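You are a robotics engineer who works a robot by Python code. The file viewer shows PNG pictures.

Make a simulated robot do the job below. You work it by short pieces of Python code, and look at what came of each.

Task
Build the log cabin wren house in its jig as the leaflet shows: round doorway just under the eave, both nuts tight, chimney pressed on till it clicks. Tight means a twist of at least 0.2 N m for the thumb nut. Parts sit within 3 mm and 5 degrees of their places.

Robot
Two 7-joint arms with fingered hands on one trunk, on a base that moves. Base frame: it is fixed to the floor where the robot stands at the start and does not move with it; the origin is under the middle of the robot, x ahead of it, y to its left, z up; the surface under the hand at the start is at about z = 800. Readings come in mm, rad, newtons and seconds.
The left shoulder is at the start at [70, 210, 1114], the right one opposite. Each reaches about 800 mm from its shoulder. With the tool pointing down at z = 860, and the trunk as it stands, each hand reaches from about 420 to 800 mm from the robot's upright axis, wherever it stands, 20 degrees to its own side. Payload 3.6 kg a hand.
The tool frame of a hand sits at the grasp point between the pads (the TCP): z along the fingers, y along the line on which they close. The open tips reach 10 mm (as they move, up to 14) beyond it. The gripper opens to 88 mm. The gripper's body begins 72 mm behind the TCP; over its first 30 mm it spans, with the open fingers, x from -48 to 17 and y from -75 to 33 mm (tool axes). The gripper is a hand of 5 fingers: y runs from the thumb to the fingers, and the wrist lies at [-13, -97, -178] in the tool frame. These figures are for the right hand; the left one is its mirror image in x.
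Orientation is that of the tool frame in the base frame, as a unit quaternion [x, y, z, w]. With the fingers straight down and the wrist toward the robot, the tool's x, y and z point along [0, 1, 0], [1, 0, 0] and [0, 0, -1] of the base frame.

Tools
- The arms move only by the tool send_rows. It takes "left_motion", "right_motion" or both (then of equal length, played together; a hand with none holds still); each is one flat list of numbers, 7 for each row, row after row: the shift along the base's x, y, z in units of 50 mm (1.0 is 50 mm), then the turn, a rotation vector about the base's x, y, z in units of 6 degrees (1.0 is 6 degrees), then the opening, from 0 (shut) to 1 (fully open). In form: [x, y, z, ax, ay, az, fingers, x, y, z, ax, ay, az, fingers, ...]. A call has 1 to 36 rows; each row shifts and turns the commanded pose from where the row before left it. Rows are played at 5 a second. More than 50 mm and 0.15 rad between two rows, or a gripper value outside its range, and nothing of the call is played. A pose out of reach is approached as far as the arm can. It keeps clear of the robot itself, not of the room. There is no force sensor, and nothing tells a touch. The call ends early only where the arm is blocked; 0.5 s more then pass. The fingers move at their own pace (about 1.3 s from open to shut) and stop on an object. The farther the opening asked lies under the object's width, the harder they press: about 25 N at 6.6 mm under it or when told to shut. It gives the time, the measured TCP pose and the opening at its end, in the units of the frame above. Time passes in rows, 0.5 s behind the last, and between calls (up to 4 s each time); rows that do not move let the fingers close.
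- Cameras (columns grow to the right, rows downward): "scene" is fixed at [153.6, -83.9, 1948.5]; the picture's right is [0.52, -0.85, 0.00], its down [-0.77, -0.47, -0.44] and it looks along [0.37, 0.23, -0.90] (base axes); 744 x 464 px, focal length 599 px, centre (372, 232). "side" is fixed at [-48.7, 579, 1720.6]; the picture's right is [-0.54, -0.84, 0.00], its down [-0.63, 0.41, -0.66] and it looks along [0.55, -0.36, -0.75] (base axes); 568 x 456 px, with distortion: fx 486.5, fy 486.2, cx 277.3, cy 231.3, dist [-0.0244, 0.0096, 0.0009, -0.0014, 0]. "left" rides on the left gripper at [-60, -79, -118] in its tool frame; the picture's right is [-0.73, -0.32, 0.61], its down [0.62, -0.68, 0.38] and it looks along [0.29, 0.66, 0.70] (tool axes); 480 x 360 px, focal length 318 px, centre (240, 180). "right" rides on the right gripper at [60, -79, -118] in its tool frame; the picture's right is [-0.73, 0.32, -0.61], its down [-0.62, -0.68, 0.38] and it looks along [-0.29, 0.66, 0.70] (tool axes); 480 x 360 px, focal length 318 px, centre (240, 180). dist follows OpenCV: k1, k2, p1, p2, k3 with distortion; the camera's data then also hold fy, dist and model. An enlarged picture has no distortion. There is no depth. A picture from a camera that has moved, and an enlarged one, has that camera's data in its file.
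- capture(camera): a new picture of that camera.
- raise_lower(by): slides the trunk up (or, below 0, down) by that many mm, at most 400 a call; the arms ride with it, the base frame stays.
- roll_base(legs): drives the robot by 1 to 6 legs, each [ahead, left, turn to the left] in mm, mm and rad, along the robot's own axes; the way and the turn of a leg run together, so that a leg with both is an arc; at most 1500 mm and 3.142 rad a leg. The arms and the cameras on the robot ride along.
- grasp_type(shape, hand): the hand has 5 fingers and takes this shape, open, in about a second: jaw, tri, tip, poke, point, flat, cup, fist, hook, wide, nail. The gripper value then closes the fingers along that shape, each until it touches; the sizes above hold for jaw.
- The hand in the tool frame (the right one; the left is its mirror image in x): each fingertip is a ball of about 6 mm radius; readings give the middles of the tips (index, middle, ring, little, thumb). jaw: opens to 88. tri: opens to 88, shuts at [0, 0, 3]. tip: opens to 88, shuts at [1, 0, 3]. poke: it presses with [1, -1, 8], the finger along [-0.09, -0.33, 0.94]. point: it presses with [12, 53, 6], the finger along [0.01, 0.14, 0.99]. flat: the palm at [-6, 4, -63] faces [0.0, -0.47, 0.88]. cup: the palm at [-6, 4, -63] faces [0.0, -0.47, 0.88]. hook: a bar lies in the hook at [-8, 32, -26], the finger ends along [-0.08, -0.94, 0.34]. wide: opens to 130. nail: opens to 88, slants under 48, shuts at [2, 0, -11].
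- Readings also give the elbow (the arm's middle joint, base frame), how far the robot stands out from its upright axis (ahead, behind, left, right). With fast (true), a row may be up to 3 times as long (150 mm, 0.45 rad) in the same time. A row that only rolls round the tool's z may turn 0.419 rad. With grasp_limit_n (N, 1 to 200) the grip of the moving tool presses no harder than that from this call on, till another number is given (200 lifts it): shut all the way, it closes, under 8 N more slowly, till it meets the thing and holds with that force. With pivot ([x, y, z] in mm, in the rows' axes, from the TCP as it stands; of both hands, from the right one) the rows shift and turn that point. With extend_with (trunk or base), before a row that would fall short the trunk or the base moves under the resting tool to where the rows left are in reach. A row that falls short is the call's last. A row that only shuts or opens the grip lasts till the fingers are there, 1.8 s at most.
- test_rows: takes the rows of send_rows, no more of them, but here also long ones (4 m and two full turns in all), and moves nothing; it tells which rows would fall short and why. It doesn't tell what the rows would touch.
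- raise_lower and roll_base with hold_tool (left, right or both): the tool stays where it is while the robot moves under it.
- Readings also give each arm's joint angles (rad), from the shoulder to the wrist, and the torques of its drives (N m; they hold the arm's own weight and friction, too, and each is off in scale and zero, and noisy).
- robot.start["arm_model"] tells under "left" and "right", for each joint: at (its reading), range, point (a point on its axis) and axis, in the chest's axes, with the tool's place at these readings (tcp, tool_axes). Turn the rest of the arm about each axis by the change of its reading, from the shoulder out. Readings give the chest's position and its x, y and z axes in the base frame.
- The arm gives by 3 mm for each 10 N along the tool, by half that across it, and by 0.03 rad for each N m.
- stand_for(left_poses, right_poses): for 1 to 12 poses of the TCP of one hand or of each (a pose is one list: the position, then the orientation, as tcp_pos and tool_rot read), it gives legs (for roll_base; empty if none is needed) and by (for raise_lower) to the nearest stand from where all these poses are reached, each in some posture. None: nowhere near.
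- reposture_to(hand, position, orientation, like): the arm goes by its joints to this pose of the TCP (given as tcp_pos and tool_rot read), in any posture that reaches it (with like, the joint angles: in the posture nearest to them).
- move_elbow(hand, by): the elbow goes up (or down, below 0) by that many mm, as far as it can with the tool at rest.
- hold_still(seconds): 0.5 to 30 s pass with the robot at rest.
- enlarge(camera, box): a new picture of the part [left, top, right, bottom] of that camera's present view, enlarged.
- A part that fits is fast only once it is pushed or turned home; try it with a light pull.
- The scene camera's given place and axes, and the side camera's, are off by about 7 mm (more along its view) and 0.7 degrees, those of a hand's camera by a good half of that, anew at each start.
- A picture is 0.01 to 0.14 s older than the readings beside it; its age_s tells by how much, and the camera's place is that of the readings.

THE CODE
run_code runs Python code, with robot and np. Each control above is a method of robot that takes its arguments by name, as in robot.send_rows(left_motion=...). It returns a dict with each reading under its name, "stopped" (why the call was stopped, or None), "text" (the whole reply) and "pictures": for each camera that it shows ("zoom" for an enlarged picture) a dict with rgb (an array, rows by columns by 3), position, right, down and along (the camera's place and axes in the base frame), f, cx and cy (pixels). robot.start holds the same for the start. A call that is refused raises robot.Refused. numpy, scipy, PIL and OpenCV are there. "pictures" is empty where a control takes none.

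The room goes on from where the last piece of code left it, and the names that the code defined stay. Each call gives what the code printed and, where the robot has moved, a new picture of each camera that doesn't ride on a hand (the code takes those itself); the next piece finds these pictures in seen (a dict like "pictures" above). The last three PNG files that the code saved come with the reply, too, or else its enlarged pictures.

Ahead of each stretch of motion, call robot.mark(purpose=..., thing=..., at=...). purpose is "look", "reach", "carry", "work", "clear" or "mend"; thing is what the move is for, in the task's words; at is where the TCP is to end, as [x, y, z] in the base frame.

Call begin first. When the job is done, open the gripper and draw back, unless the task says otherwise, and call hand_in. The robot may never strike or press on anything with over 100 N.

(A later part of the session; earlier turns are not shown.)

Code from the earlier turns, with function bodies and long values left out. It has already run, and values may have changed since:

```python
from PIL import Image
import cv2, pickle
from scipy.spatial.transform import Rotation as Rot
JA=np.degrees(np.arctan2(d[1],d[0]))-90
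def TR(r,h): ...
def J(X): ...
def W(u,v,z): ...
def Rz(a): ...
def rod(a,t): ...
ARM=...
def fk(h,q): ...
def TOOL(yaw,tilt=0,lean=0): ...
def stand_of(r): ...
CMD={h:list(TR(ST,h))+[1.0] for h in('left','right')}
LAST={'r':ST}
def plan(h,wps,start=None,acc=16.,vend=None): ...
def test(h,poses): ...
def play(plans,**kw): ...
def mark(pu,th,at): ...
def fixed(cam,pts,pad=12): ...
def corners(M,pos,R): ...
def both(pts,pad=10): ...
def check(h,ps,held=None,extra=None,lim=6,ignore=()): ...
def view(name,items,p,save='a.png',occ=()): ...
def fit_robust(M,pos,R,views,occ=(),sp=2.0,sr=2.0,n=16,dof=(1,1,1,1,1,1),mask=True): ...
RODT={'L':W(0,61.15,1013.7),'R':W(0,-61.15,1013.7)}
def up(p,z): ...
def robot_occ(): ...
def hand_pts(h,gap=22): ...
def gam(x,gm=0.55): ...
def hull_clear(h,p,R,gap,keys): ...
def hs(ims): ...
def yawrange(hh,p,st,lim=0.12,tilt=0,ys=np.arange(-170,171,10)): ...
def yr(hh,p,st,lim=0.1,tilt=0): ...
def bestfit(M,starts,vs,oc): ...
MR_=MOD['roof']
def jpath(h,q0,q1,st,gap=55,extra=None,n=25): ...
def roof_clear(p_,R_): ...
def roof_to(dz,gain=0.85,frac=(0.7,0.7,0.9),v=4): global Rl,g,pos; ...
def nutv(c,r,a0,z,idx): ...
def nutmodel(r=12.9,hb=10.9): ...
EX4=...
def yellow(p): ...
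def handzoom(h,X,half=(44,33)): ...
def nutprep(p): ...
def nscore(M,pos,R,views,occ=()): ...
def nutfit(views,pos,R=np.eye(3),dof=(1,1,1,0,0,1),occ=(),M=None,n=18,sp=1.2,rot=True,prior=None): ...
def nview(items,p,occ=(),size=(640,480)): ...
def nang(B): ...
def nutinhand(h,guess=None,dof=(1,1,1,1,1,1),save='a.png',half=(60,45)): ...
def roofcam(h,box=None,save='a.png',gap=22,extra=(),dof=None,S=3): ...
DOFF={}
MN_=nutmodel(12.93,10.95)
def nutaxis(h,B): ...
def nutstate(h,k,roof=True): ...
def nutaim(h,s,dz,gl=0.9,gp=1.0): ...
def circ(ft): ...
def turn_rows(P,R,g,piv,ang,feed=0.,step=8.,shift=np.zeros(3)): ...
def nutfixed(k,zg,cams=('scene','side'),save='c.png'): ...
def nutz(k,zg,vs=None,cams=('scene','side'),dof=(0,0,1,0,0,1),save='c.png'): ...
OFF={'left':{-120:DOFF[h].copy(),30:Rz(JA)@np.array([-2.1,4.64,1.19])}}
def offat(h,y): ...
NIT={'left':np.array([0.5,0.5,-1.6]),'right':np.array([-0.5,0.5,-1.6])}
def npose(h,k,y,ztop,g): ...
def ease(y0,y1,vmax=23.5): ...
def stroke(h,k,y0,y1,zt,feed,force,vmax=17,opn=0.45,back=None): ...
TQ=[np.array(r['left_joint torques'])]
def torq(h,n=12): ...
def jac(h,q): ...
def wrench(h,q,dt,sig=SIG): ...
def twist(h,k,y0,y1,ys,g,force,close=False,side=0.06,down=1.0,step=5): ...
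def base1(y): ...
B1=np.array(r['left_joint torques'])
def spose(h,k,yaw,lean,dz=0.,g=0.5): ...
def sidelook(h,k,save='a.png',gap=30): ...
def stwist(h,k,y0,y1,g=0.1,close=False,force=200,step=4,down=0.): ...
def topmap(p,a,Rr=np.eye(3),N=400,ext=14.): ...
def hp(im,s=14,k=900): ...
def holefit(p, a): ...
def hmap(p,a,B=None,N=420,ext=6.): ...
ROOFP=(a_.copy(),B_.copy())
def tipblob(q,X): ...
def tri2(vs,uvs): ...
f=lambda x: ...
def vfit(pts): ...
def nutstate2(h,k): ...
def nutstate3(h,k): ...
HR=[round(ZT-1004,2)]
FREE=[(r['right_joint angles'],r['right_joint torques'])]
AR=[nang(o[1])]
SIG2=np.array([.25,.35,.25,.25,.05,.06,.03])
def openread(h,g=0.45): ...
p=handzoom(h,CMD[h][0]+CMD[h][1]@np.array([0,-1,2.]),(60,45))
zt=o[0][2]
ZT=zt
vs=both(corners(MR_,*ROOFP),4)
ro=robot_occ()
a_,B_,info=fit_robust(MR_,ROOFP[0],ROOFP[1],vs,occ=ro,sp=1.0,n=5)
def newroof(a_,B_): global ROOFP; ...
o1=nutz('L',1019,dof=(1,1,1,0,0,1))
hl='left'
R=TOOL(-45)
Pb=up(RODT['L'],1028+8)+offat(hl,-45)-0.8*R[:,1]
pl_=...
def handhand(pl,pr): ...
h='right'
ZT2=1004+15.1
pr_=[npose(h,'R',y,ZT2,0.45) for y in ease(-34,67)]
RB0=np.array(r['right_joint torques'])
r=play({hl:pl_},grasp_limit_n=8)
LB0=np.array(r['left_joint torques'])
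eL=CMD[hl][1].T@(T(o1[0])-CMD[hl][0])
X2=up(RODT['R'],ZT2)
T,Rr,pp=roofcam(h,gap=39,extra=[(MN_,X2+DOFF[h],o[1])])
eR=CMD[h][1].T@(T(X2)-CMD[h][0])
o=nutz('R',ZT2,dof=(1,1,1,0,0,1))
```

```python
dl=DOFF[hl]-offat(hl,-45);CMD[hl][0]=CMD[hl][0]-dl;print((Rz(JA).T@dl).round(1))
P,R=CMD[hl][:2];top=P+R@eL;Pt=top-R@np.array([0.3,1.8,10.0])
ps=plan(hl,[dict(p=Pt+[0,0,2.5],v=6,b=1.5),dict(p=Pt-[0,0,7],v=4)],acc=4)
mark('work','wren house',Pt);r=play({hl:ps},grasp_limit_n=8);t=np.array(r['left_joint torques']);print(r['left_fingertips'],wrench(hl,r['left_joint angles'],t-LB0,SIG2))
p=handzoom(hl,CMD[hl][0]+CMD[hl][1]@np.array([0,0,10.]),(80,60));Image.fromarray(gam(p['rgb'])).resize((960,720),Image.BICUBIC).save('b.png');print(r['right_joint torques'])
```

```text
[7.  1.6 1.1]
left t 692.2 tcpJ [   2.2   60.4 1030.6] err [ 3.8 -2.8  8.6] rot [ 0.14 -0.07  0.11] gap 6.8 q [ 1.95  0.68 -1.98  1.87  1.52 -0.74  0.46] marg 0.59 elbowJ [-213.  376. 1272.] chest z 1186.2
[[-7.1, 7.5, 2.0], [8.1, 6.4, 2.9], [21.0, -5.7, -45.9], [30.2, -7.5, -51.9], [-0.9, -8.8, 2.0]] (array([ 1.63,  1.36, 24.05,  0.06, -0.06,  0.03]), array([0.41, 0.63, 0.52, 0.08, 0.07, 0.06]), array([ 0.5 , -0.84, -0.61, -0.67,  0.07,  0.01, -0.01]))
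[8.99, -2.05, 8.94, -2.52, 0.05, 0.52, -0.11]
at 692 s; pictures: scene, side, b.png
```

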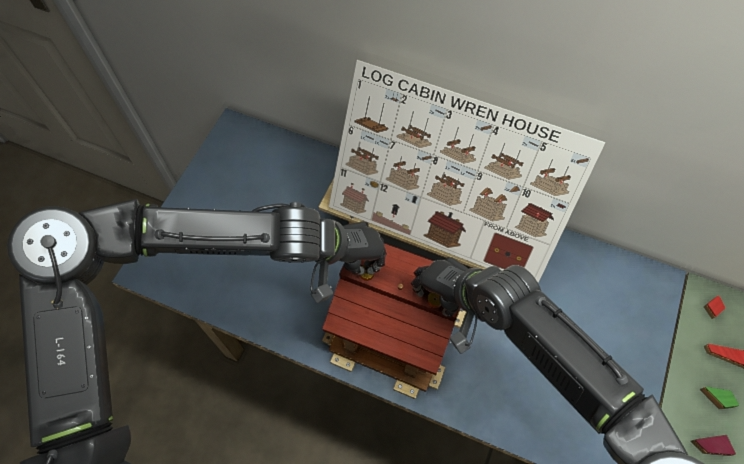

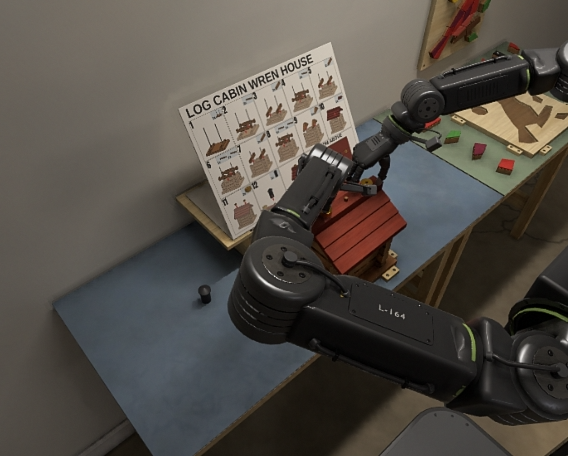

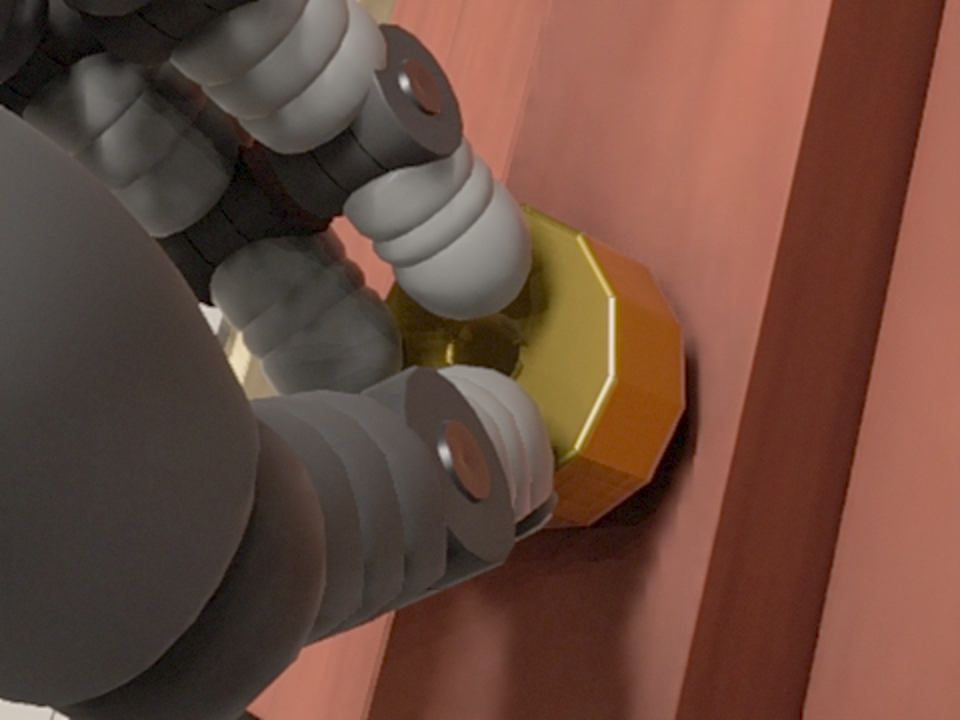

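```python
def gfeat(h,q):
    A=ARM[h];R=np.eye(3);t=np.zeros(3);P=[];X=[];F=[]
    for i in range(7):
        P.append(R@A['pt'][i]+t);X.append(R@A['ax'][i]);Ri=rod(A['ax'][i],q[i]-A['at'][i]);t=t+R@(A['pt'][i]-Ri@A['pt'][i]);R=R@Ri;F.append(R.copy())
    cols=[]
    for k in(2,3,4,6):
        for d in np.eye(3): cols.append([np.cross(X[i],F[k]@d)[2] if i<=k else 0 for i in range(7)])
        cols.append([np.cross(X[i],P[k]-P[i])[2]/300 if i<=k else 0 for i in range(7)])
    return np.hstack([np.array(cols).T,np.eye(7)])
GD={'right':[([1.552,0.89,-2.103,1.232,1.051,-0.672,1.213],[9.89,-0.6,7.13,-1.88,-0.3,0.17,-0.11]),([1.71,0.5,-1.74,1.32,2.33,-1.28,-1.31],[10.94,-1.35,7.88,-1.78,0.31,0.01,-0.1]),(np.mean([f[0] for f in FREE],0),np.mean([f[1] for f in FREE],0)),(r['right_joint angles'],(RB0+np.array(r['right_joint torques']))/2)],
'left':[([1.428,1.114,-1.99,2.128,0.833,-0.559,0.578],[9.89,0.99,7.2,0.88,-0.11,0.67,-0.03]),([1.67,0.46,-1.72,1.22,2.37,-1.41,-1.42],[16.93,0.13,7.87,-0.51,0.34,0.11,-0.01]),([2.17,0.26,-2.22,1.87,1.4,-1.26,2.09],[13.45,0.69,6.25,-2.04,-0.29,-0.33,0.]),([2.09,0.6,-2.13,1.89,1.4,-0.73,0.88],TQ[3]),([2.09,0.48,-2.15,1.98,1.17,-1.04,1.61],[13.33,-0.31,7.68,-1.71,-0.33,-0.05,-0.05]),([2.08,0.59,-2.18,1.97,1.22,-0.74,1.14],B1),([1.97,0.69,-1.98,1.9,1.51,-0.74,0.5],LB0),([1.61,1.,-1.79,2.17,0.52,-0.61,2.32],[11.24,0.47,8.43,0.04,-0.36,0.57,-0.06])]}
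def gbase(h,q,show=False):
    sg=np.array([.3,.3,.3,.3,.04,.05,.02]);A=np.vstack([gfeat(h,q_)/sg[:,None] for q_,_ in GD[h]]);b=np.concatenate([np.array(t_)/sg for _,t_ in GD[h]])
    pr=np.diag(1/np.r_[[8]*8,[0.5,0.5,0.5,3],[1.5,1.5,1.5,5],[1,1,1,1,.2,.2,.1]]);x=np.linalg.lstsq(np.vstack([A,pr]),np.r_[b,np.zeros(23)],rcond=None)[0]
    if show: print(((b-A@x).reshape(-1,7)*sg).round(2))
    return gfeat(h,q)@x
gbase('right',r['right_joint angles'],True);gbase('left',r['left_joint angles'],True)
def ftwist(h,k,y0,y1,ys,zt,force,close=False,side=-0.06,smax=25,step=5):
    ps=[]
    if close: ps.append((CMD[h][0],CMD[h][1],0.))
    for y in ease(y0,y1,step):
        P,R,_=npose(h,k,y,zt,0.);ps.append((P+side*min(smax,ys-y)*R[:,0],R,0.))
    mark('work','thumb nut',ps[-1][0]);r=play({h:ps},grasp_limit_n=force);t=np.array(r[h+'_joint torques']);q=r[h+'_joint angles'];ft=np.array(r[h+'_fingertips']);c=circ(ft)
    w,sd,res=wrench(h,q,t-gbase(h,q),SIG2);print('  tips',ft[[0,1,4]].tolist(),'centre',c.round(1),'R %.1f'%np.linalg.norm(ft[0,:2]-c),'\n  wrench',w,'about nut %.2f'%(w[5]-(c[0]*w[1]-c[1]*w[0])/1000),'res',res,'tau',t)
    p=handzoom(h,CMD[h][0]+CMD[h][1]@np.array([0,-1,2.]),(60,45));Image.fromarray(gam(p['rgb'])).resize((960,720),Image.BICUBIC).save('b.png');return r
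OFF['right'][67]=DOFF['right'].copy()
r=ftwist(h,'R',67,43,67,ZT2,14,close=True);o=nutz('R',1004+15.5,dof=(1,1,0,0,0,1))
```

```text
[[-0.07  0.42  0.08  0.44 -0.04 -0.    0.01]
 [-0.03 -0.22 -0.14 -0.13 -0.02 -0.05  0.  ]
 [ 0.39  0.57 -0.16 -0.12  0.03  0.    0.  ]
 [-0.49 -0.87  0.37 -0.25  0.02  0.04 -0.02]]
[[-0.01 -0.36 -0.15 -0.6   0.   -0.01 -0.02]
 [ 0.67 -0.13 -0.17  0.09 -0.02 -0.08  0.01]
 [-0.25 -0.43 -0.08  0.07  0.1  -0.01  0.01]
 [ 0.15  0.14  0.04  0.25  0.01  0.02  0.01]
 [-0.27 -0.22  0.41 -0.03  0.06 -0.05 -0.04]
 [ 0.4   0.11  0.    0.1   0.   -0.03 -0.01]
 [-0.39  0.57 -0.11  0.36 -0.03  0.05  0.03]
 [-0.28  0.36  0.22 -0.24 -0.12  0.11 -0.01]]
right t 695.2 tcpJ [  -1.1  -62.1 1018.5] err [-2.2  3.9  1.2] rot [0.31 0.1  0.81] gap 16.7 q [ 2.07  0.6  -2.18  1.88  1.54 -0.57  0.56] marg 0.38 elbowJ [-216. -368. 1301.] chest z 1186.8
  tips [[8.1, 12.5, 3.4], [-8.1, 17.3, 4.2], [-3.5, -14.4, 1.7]] centre [-3.9  1.7] R 16.1 
  wrench [-8.24 -1.99 -2.7   0.07 -0.05  0.33] about nut 0.31 res [ 0.21 -1.07 -0.05 -0.28  0.02 -0.04 -0.  ] tau [10.91  1.16  6.57 -6.82 -0.93 -0.7  -0.13]
nut top above ridge 15.50 ang 3.8 uv [  0.87 -62.09] ['15.50/7/48', '15.50/5/67'] {'n': [62, 100], 'med': 0.081, 'sc': [90, 89, 89, 88]} lean [0. 0.]
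at 695 s; pictures: scene, side, b.png, c.png
```

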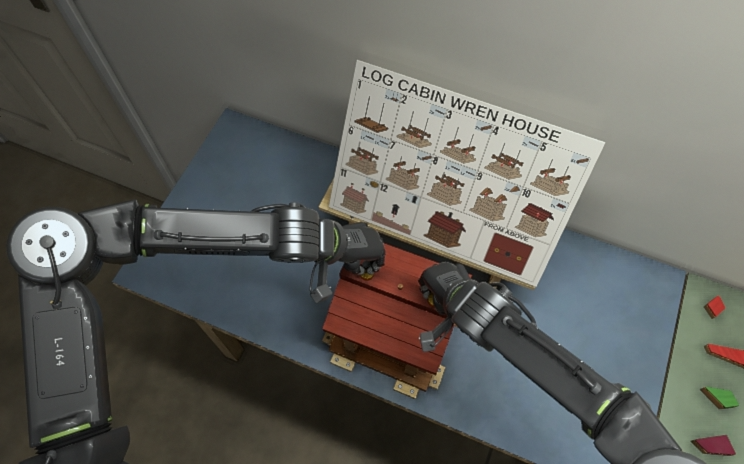

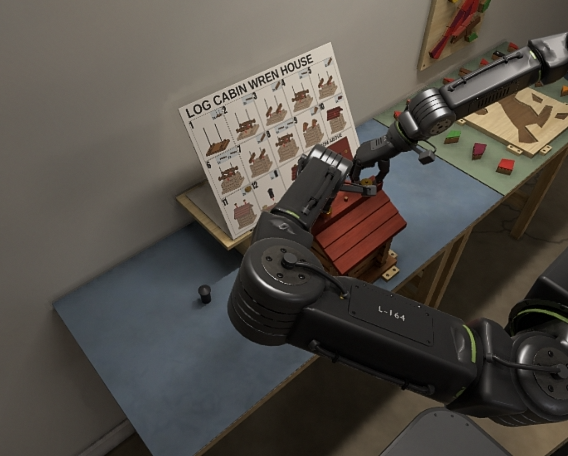

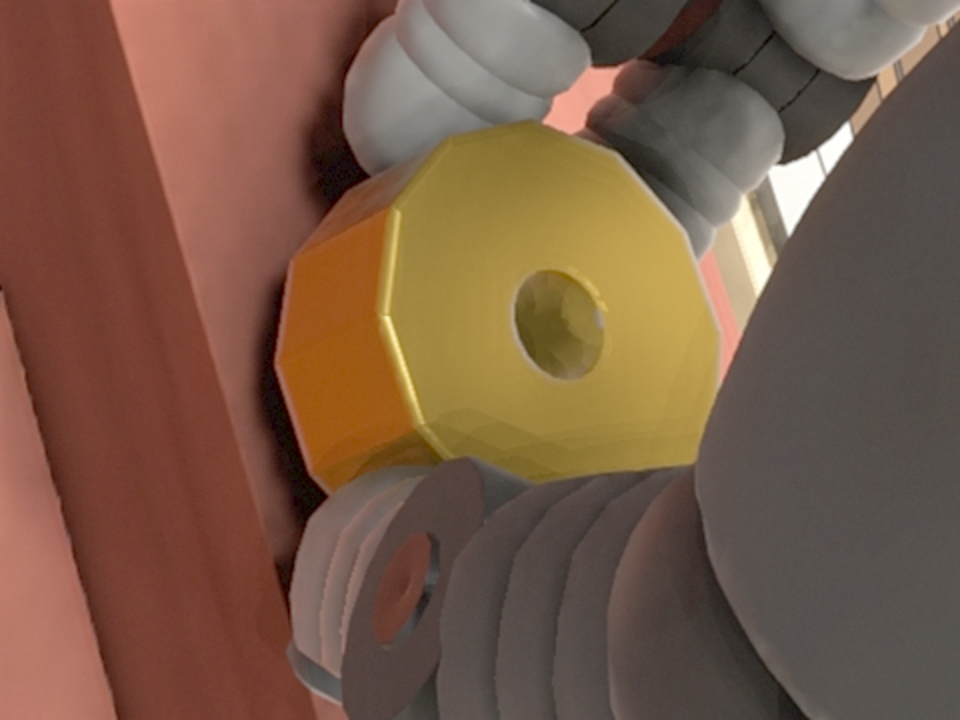

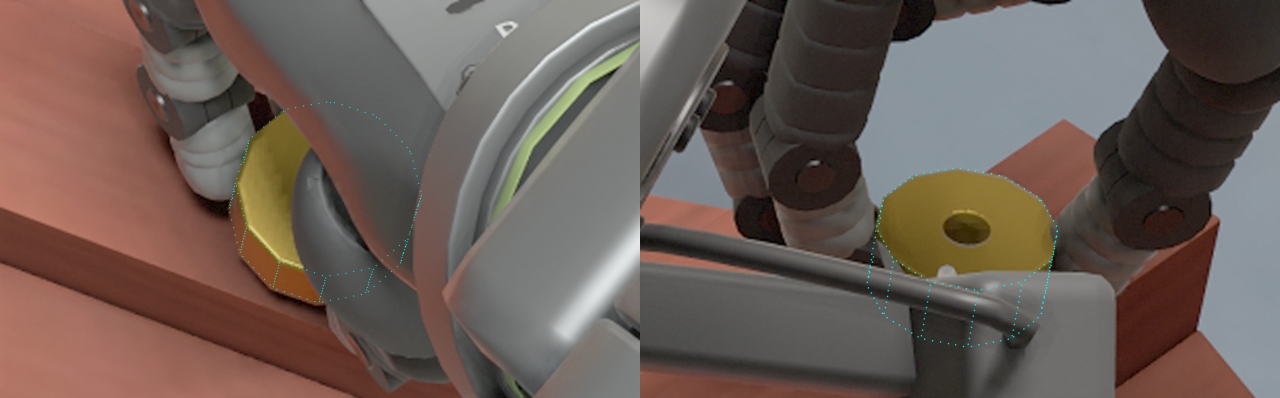

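```python
r=ftwist(h,'R',43,34,67,ZT2,14,side=-0.085,smax=40,step=4);o=nutz('R',1004+15.5,dof=(1,1,0,0,0,1))
t0=openread(h);GD[h].append((LAST['r'][h+'_joint angles'],t0))
o=nutz('R',1004+15.5,dof=(1,1,0,0,0,1),save='a.png')
```

```text
right t 696.3 tcpJ [  -0.8  -62.4 1018.7] err [-2.5  4.7  1.3] rot [0.12 0.19 0.96] gap 15.5 q [ 2.06  0.6  -2.15  1.92  1.37 -0.67  0.85] marg 0.41 elbowJ [-211. -367. 1300.] chest z 1187.5
  tips [[7.2, 14.6, 4.4], [-7.4, 17.2, 3.6], [-1.1, -14.8, 2.0]] centre [-2.7  1.5] R 16.4 
  wrench [-7.67 -5.   -1.15  0.04 -0.13  0.42] about nut 0.40 res [ 0.2  -1.21  0.04  0.07 -0.03 -0.06  0.01] tau [ 9.43  1.14  5.39 -4.93 -0.62 -1.63 -0.12]
nut top above ridge 15.50 ang 27.6 uv [  0.93 -62.05] ['15.50/25/37', '15.50/26/54'] {'n': [27, 80], 'med': 0.114, 'sc': [65, 63, 63, 62]} lean [0. 0.]
right t 698.9 tcpJ [   0.9  -65.9 1017.9] err [-0.8  1.2  0.5] rot [-0.04  0.16  0.6 ] gap 40.3 q [ 2.06  0.59 -2.15  1.91  1.37 -0.67  0.86] marg 0.41 elbowJ [-210. -366. 1299.] chest z 1187.1
  tips [[7.2, 14.6, 4.4], [-7.4, 17.2, 3.6], [-1.1, -14.8, 2.0]] centre [-2.7  1.5] R 16.4 wrench [-8.16 -5.48 -0.7  -0.04 -0.04  0.4 ] +-0.06 about nut 0.37 res [ 0.16  0.04 -0.22  0.43 -0.05  0.01  0.01]
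nut top above ridge 15.50 ang 27.0 uv [  0.91 -62.14] ['15.50/22/43', '15.50/27/65'] {'n': [54, 97], 'med': 0.082, 'sc': [96, 95, 91, 91]} lean [0. 0.]
at 699 s; pictures: scene, side, b.png, c.png, a.png
```

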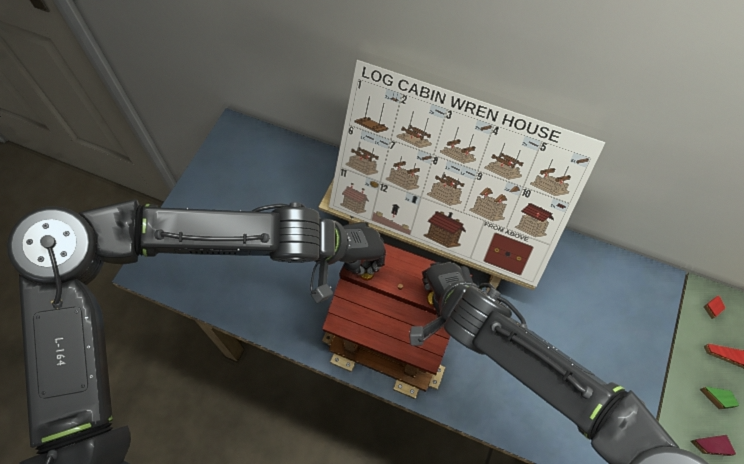

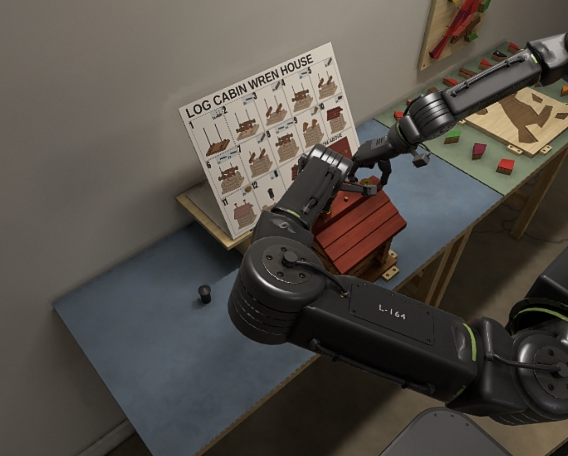

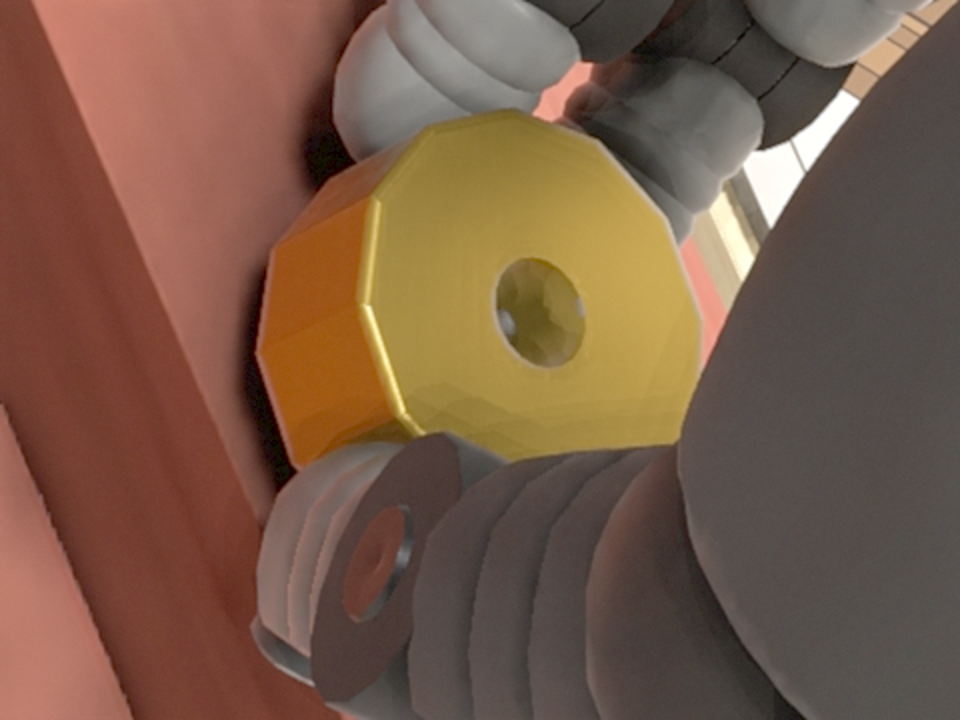

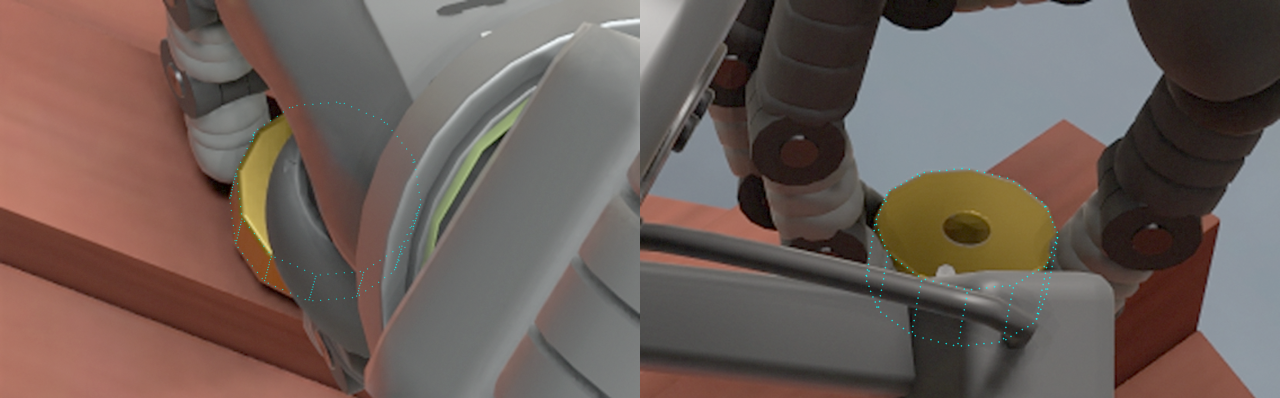

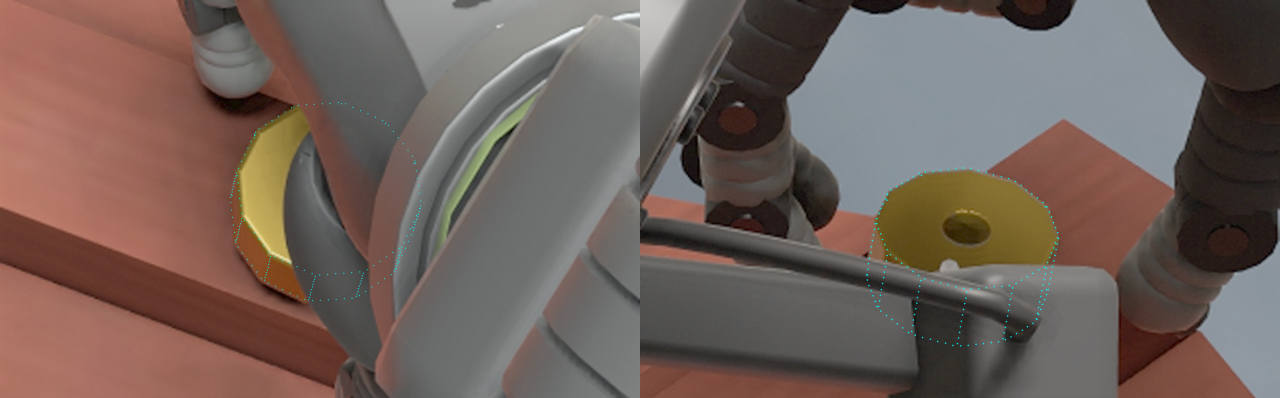

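```python
print('t0',t0)
print('L free-running',wrench('left',[1.67,0.46,-1.72,1.22,2.37,-1.41,-1.42],np.array([16.52,1.58,5.55,-1.13,-0.27,-1.26,0.07])-np.array([16.93,0.13,7.87,-0.51,0.34,0.11,-0.01]),SIG2))
q=[2.1,0.62,-2.19,1.96,1.29,-0.65,1.02];print('L free-running 2',wrench('left',q,np.array([10.96,-0.66,5.76,-0.78,0.1,0.24,-0.06])-gbase('left',q),SIG2))
q=[2.03,0.65,-2.12,1.9,1.47,-0.6,0.62];print('R free-running',wrench('right',q,np.array([7.85,-2.18,5.47,-2.71,-0.38,-0.41,-0.13])-gbase('right',q),SIG2))
q=[2.07,0.6,-2.18,1.88,1.54,-0.57,0.56];print('R first firm',wrench('right',q,np.array([10.91,1.16,6.57,-6.82,-0.93,-0.7,-0.13])-gbase('right',q),SIG2))
q=LAST['r']['right_joint angles'];print(jac('right',q).round(3))
for hh in('left','right'):
    A=ARM[hh];p_,R_,P_,X_=fk(hh,A['at']);print(hh,'j7 point in tool',(R_.T@(P_[6]-p_)).round(1),'axis',(R_.T@X_[6]).round(3))
```

```text
t0 [ 8.87 -2.49  8.44 -3.34 -0.22  0.33 -0.14]
L free-running (array([-5.59, -4.21,  0.73,  0.02, -0.05,  0.09]), array([0.51, 0.41, 0.42, 0.07, 0.08, 0.05]), array([ 0.38, -0.84, -0.68, -0.49,  0.02, -0.02,  0.  ]))
L free-running 2 (array([ 0.09, -0.58,  5.21, -0.02, -0.07,  0.05]), array([0.42, 0.7 , 0.6 , 0.08, 0.07, 0.06]), array([-0.03,  0.61, -0.14, -0.03,  0.01,  0.04, -0.  ]))
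R free-running (array([-2.05, -0.94,  3.81,  0.  , -0.12,  0.2 ]), array([0.41, 0.69, 0.58, 0.08, 0.07, 0.06]), array([ 0.69, -1.02, -0.66,  0.49, -0.07, -0.01,  0.02]))
R first firm (array([-8.45, -2.19, -2.63,  0.04, -0.02,  0.33]), array([0.42, 0.68, 0.57, 0.08, 0.07, 0.06]), array([ 0.18, -0.64, -0.13, -0.19,  0.02, -0.02, -0.  ]))
[[-0.095  0.138 -0.457 -0.824 -0.567  0.001]
 [-0.341 -0.075 -0.071 -0.268  0.39   0.881]
 [ 0.229  0.199 -0.365 -0.874  0.286 -0.392]
 [ 0.349 -0.237  0.135  0.446  0.156 -0.881]
 [ 0.105 -0.079  0.035  0.47   0.797  0.379]
 [ 0.151  0.111 -0.071 -0.656  0.603 -0.454]
 [ 0.03   0.01  -0.008  0.     0.602  0.799]]
left j7 point in tool [  12.6  -63.8 -133.9] axis [ 0.    -0.602 -0.799]
right j7 point in tool [ -12.6  -63.7 -133.9] axis [0.    0.602 0.799]
at 699 s; pictures: none, as the robot has not moved
```

```python
h='right';P,R=CMD[h][:2];R2=TOOL(45);top=up(RODT['R'],1004+15.3)+offat(h,45);Pt=top-R2@np.array([-0.6,0.6,10.3])
up1=P+[0,0,19]
ps=plan(h,[dict(p=up1,v=12)],acc=10);ps.append((up1,R,0.02))
ps+=plan(h,[dict(p=Pt+[0,0,2.0],R=R2,v=10,b=1.5),dict(p=Pt-[0,0,6.5],v=4)],start=[up1,R,0.02],acc=6);print(len(ps),test(h,ps),J(up1),J(Pt))
mark('work','wren house',Pt);r=play({h:ps},grasp_limit_n=8);q=r['right_joint angles'];print(r['right_fingertips'],wrench(h,q,np.array(r['right_joint torques'])-gbase(h,q),SIG2))
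p=handzoom(h,CMD[h][0]+CMD[h][1]@np.array([0,0,10.]),(80,60));Image.fromarray(gam(p['rgb'])).resize((960,720),Image.BICUBIC).save('b.png')
h='left';ZT1=1004+14.85;NIT['left']=np.array([0.3,0.4,-2.7]);P,R=CMD[h][:2];up1=P+[0,0,13];tg=npose(h,'L',-44,ZT1,0.45)
ps=plan(h,[dict(p=up1,v=7)],acc=8);ps.append((up1,R,0.45));ps+=plan(h,[dict(p=tg[0],R=tg[1],v=8)],start=[up1,R,0.45],acc=6);print(len(ps),test(h,ps))
mark('reach','thumb nut',tg[0]);r=play({h:ps});GD[h].append((r['left_joint angles'],np.array(r['left_joint torques'])))
DOFF[h]=offat(h,-44);X1=up(RODT['L'],ZT1);T,Rr,pp=roofcam(h,gap=39,extra=[(MN_,X1+DOFF[h],o1[1])]);eL=CMD[h][1].T@(T(X1)-CMD[h][0]);print('nut 1 top in left tool',eL.round(2))
o1=nutz('L',ZT1,dof=(1,1,0,0,0,1),cams=('scene',))
```

```text
14 every row is in reach [   1.763  -67.117 1036.395] [  -1.124  -65.892 1030.416]
right t 703.9 tcpJ [  -0.9  -64.3 1032.9] err [0.3 1.5 9. ] rot [ 0.15 -0.21  0.26] gap 2.1 q [ 2.03  0.64 -2.09  1.87  1.56 -0.65  0.49] marg 0.47 elbowJ [-215. -375. 1294.] chest z 1188.1
[[7.3, 6.3, 3.4], [-7.6, 7.0, 3.3], [-20.9, -6.4, -45.7], [-30.2, -7.2, -51.9], [0.3, -6.8, 2.3]] (array([ 1.09, -1.3 , 12.11,  0.03, -0.12,  0.07]), array([0.41, 0.65, 0.54, 0.08, 0.07, 0.06]), array([ 1.09, -1.53, -1.17,  0.31, -0.04,  0.01,  0.02]))
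8 every row is in reach
left t 707.1 tcpJ [   3.1   59.1 1016.3] err [ 3.9 -3.4 -0. ] rot [ 0.25 -0.03  0.04] gap 38.2 q [ 1.94  0.67 -2.01  1.87  1.48 -0.71  0.52] marg 0.55 elbowJ [-211.  374. 1268.] chest z 1187.9
roof seen off by [-0.78  1.58 -1.1 ] rot [0.1  0.22 0.04] {'n': [917], 'med': 0.075, 'scores': [614, 614, 607, 607]}
nut 1 top in left tool [ 0.08  1.16 -1.55]
nut top above ridge 14.85 ang 16.8 uv [ 1.09 60.3 ] ['14.85/17/102'] {'n': [138], 'med': 0.069, 'sc': [102, 101, 101, 101]} lean [0. 0.]
at 707 s; pictures: scene, side, b.png, a.png, c.png
```

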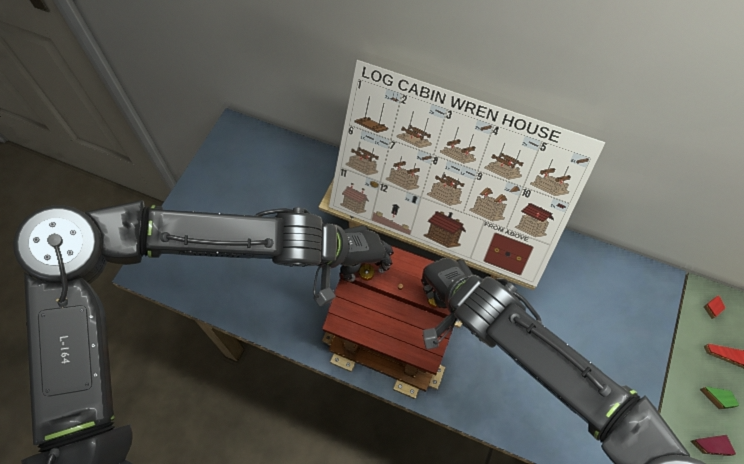

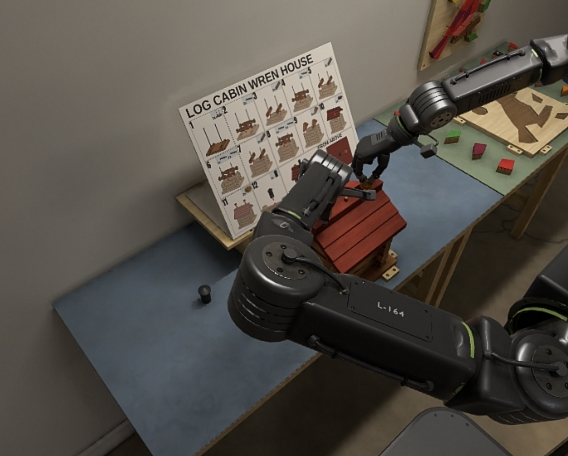

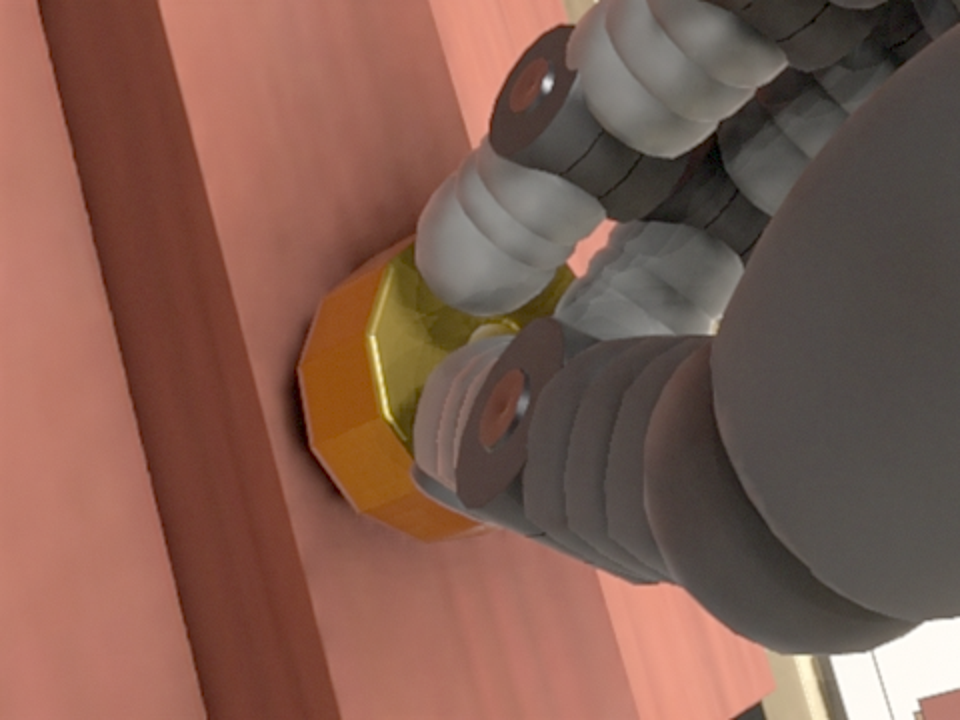

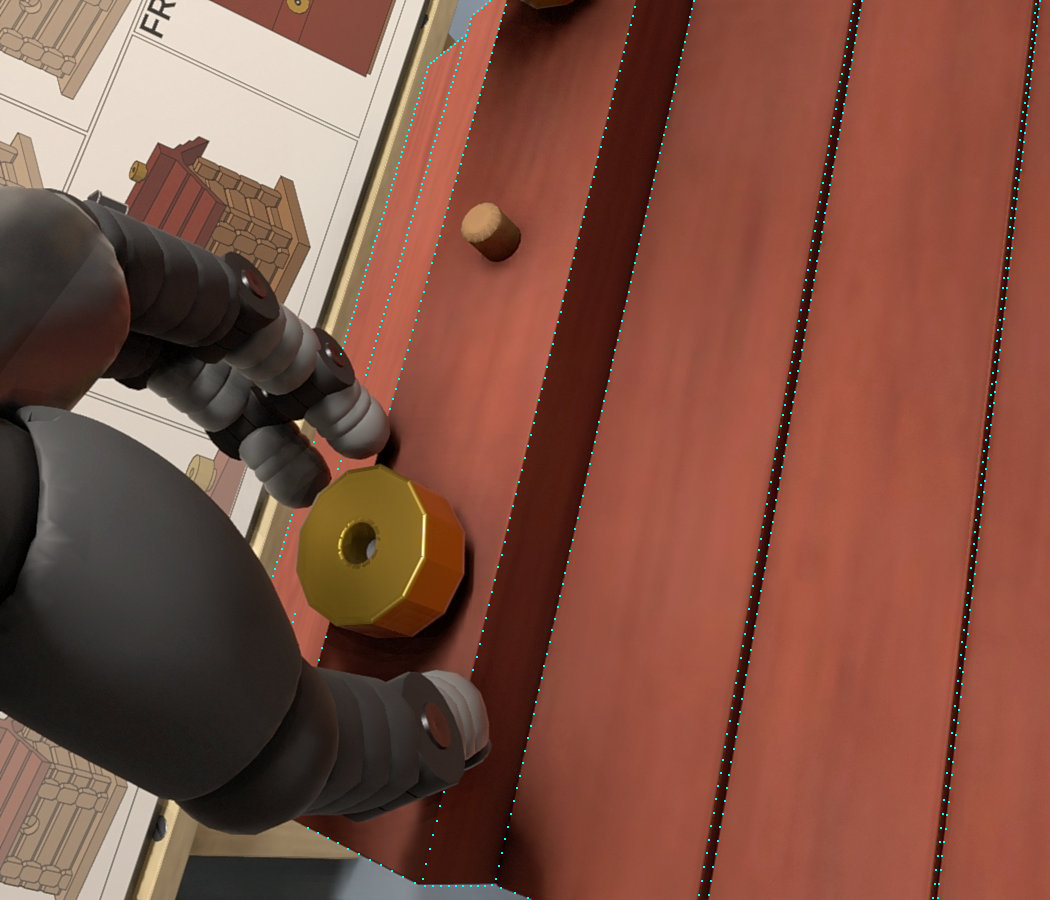

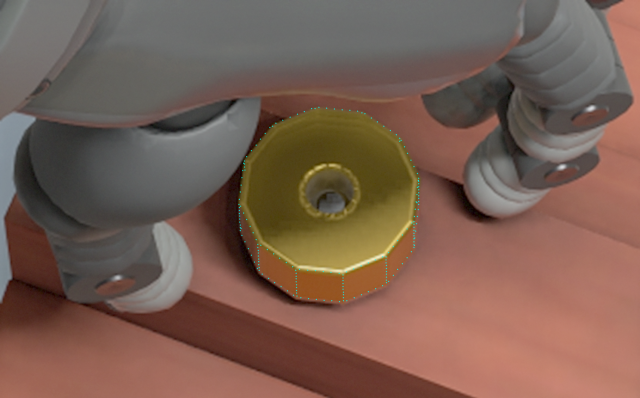

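```python
P,R,g_=CMD['right'];mark('work','wren house',P);r=play({'right':[(P-[0,0,1.5],R,g_)]});q=r['right_joint angles'];print(wrench('right',q,np.array(r['right_joint torques'])-gbase('right',q),SIG2)[0])
OFF['left'][-44]=Rz(JA)@np.array([-0.8,1.6,-0.9]);OFF['left'][-120]=Rz(JA)@np.array([-0.3,-0.4,-0.9])
h='left';tg=npose(h,'L',-44,ZT1,0.45);mark('work','thumb nut',tg[0]);CM0=[x for x in CMD[h]]
def ftwist2(h,k,y0,y1,ys,zt,force,first=None,side=-0.06,smax=25,step=5):
    ps=[]
    if first is not None: ps+=[first,(first[0],first[1],0.)]
    for y in ease(y0,y1,step):
        P,R,_=npose(h,k,y,zt,0.);ps.append((P+side*min(smax,ys-y)*R[:,0],R,0.))
    mark('work','thumb nut',ps[-1][0]);r=play({h:ps},grasp_limit_n=force);t=np.array(r[h+'_joint torques']);q=r[h+'_joint angles'];ft=np.array(r[h+'_fingertips']);c=circ(ft)
    w,sd,res=wrench(h,q,t-gbase(h,q),SIG2);print('  tips',ft[[0,1,4]].tolist(),'centre',c.round(1),'R %.1f'%np.linalg.norm(ft[0,:2]-c),'\n  wrench',w,'about nut %.2f'%(w[5]-(c[0]*w[1]-c[1]*w[0])/1000),'res',res,'tau',t)
    p=handzoom(h,CMD[h][0]+CMD[h][1]@np.array([0,-1,2.]),(60,45));Image.fromarray(gam(p['rgb'])).resize((960,720),Image.BICUBIC).save('b.png');return r
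r=ftwist2(h,'L',-44,-68,-44,ZT1,14,first=tg);o1=nutz('L',ZT1,dof=(1,1,0,0,0,1),cams=('scene',))
```

```text
right t 707.8 tcpJ [   1.9  -70.5 1029.9] err [ 3.  -4.6  7.5] rot [ 0.2 -0.1 -0.1] gap 3.2 q [ 2.03  0.64 -2.09  1.87  1.56 -0.65  0.48] marg 0.48 elbowJ [-216. -379. 1288.] chest z 1186.9
[10.69  4.37 16.78 -0.03 -0.3  -0.03]
left t 710.4 tcpJ [  10.    59.7 1018.8] err [11.6 -1.2  3.5] rot [-0.3  -0.38  0.12] gap 3.3 q [ 1.79  0.69 -1.83  1.71  1.88 -0.79 -0.28] marg 0.63 elbowJ [-205.  382. 1233.] chest z 1188.0
  tips [[-7.5, 8.1, 4.5], [7.5, -0.5, -0.6], [-0.5, 7.6, -4.5]] centre [-4.9 -4.7] R 13.1 
  wrench [-13.32 -13.91   7.83   0.15  -0.08   0.28] about nut 0.28 res [-0.32 -1.69  0.73 -1.23  0.02 -0.13  0.  ] tau [ 7.43 -1.77  2.98  3.42  1.39 -3.45  0.  ]
nut top above ridge 14.85 ang 5.2 uv [ 2.66 63.7 ] ['14.85/5/74'] {'n': [157], 'med': 0.107, 'sc': [74, 65, 65, 64]} lean [0. 0.]
at 711 s; pictures: scene, side, b.png, c.png
```

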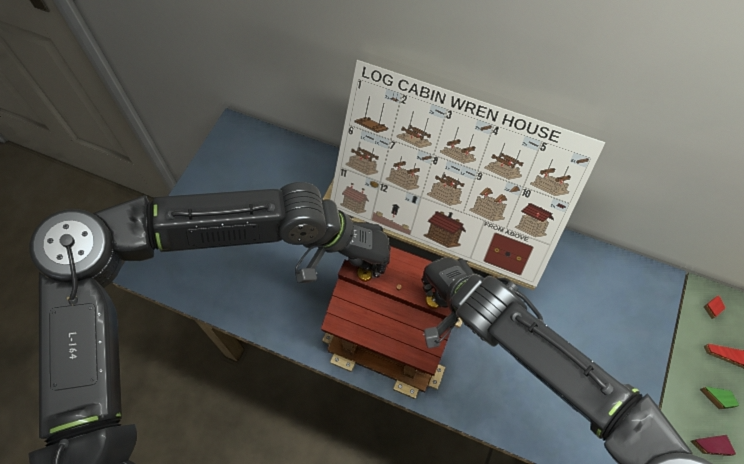

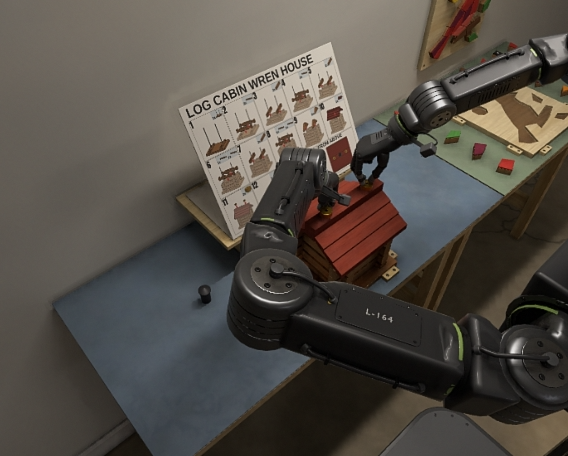

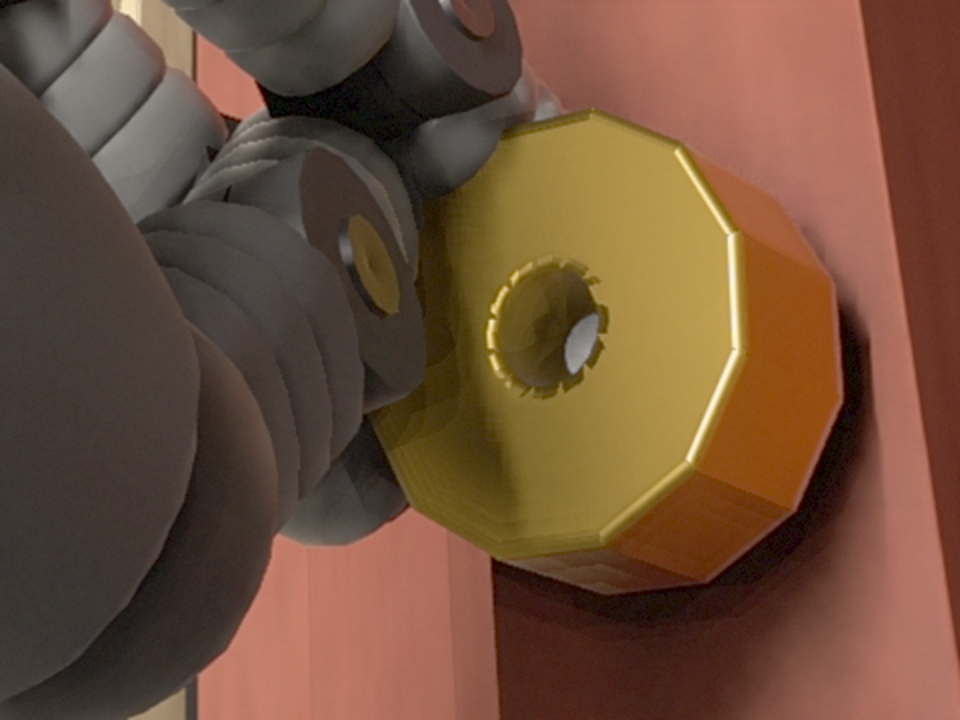

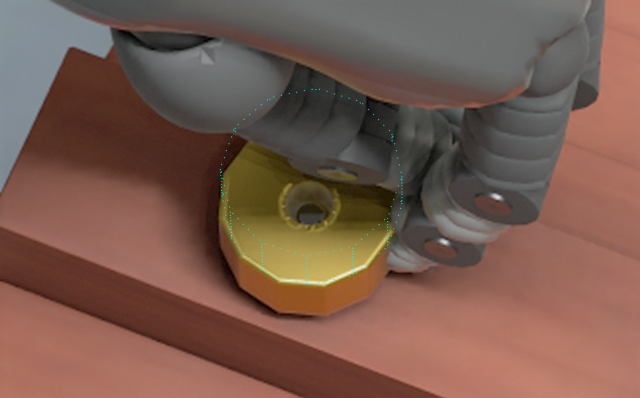

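```python
r=LAST['r'];print(r['right_fingertips'],J(TR(r,'right')[0]),wrench('right',r['right_joint angles'],np.array(r['right_joint torques'])-gbase('right',r['right_joint angles']),SIG2)[0])
vs=both(np.vstack([corners(MR_,*ROOFP),W(-110,110,797),W(-110,-110,797),W(110,110,797)]),3);ro=robot_occ()
a_,B_,info=fit_robust(MR_,ROOFP[0],ROOFP[1],vs,occ=ro,sp=2.5,n=8);print(J(a_).round(1),np.degrees(Rz(JA).T@Rot.from_matrix(B_@ROOFP[1].T).as_rotvec()).round(2),info)
ims=[view('',[(MR_,a_,B_)],q,None,ro) for q in vs];Image.fromarray(np.hstack([cv2.copyMakeBorder(im,0,464-im.shape[0],0,0,0) for im in ims])).save('a.png')
p=handzoom('right',CMD['right'][0]+CMD['right'][1]@np.array([0,0,12.]),(80,60));Image.fromarray(gam(p['rgb'])).resize((960,720),Image.BICUBIC).save('b.png')
ims=[]
for k in 'LR': ims.append(np.hstack([cv2.resize(gam(fixed(c,np.array([up(RODT[k],1020)]),20)['rgb']),(640,420)) for c in('scene','side')]))
Image.fromarray(np.vstack(ims)).save('c.png')
```

```text
[[7.0, 8.0, 3.5], [-7.3, 5.7, 2.8], [-21.4, -5.8, -47.6], [-30.8, -7.2, -51.9], [0.4, -7.8, 1.9]] [   2.85  -63.88 1031.2 ] [-1.82 -2.04 17.15  0.02  0.    0.  ]
[  -0.3    1.1 1003.9] [ 0.1  -0.07 -0.56] {'n': [1400, 1420], 'med': 0.104, 'scores': [1977, 1976, 1975, 1975]}
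at 720 s; pictures: a.png, b.png, c.png
```

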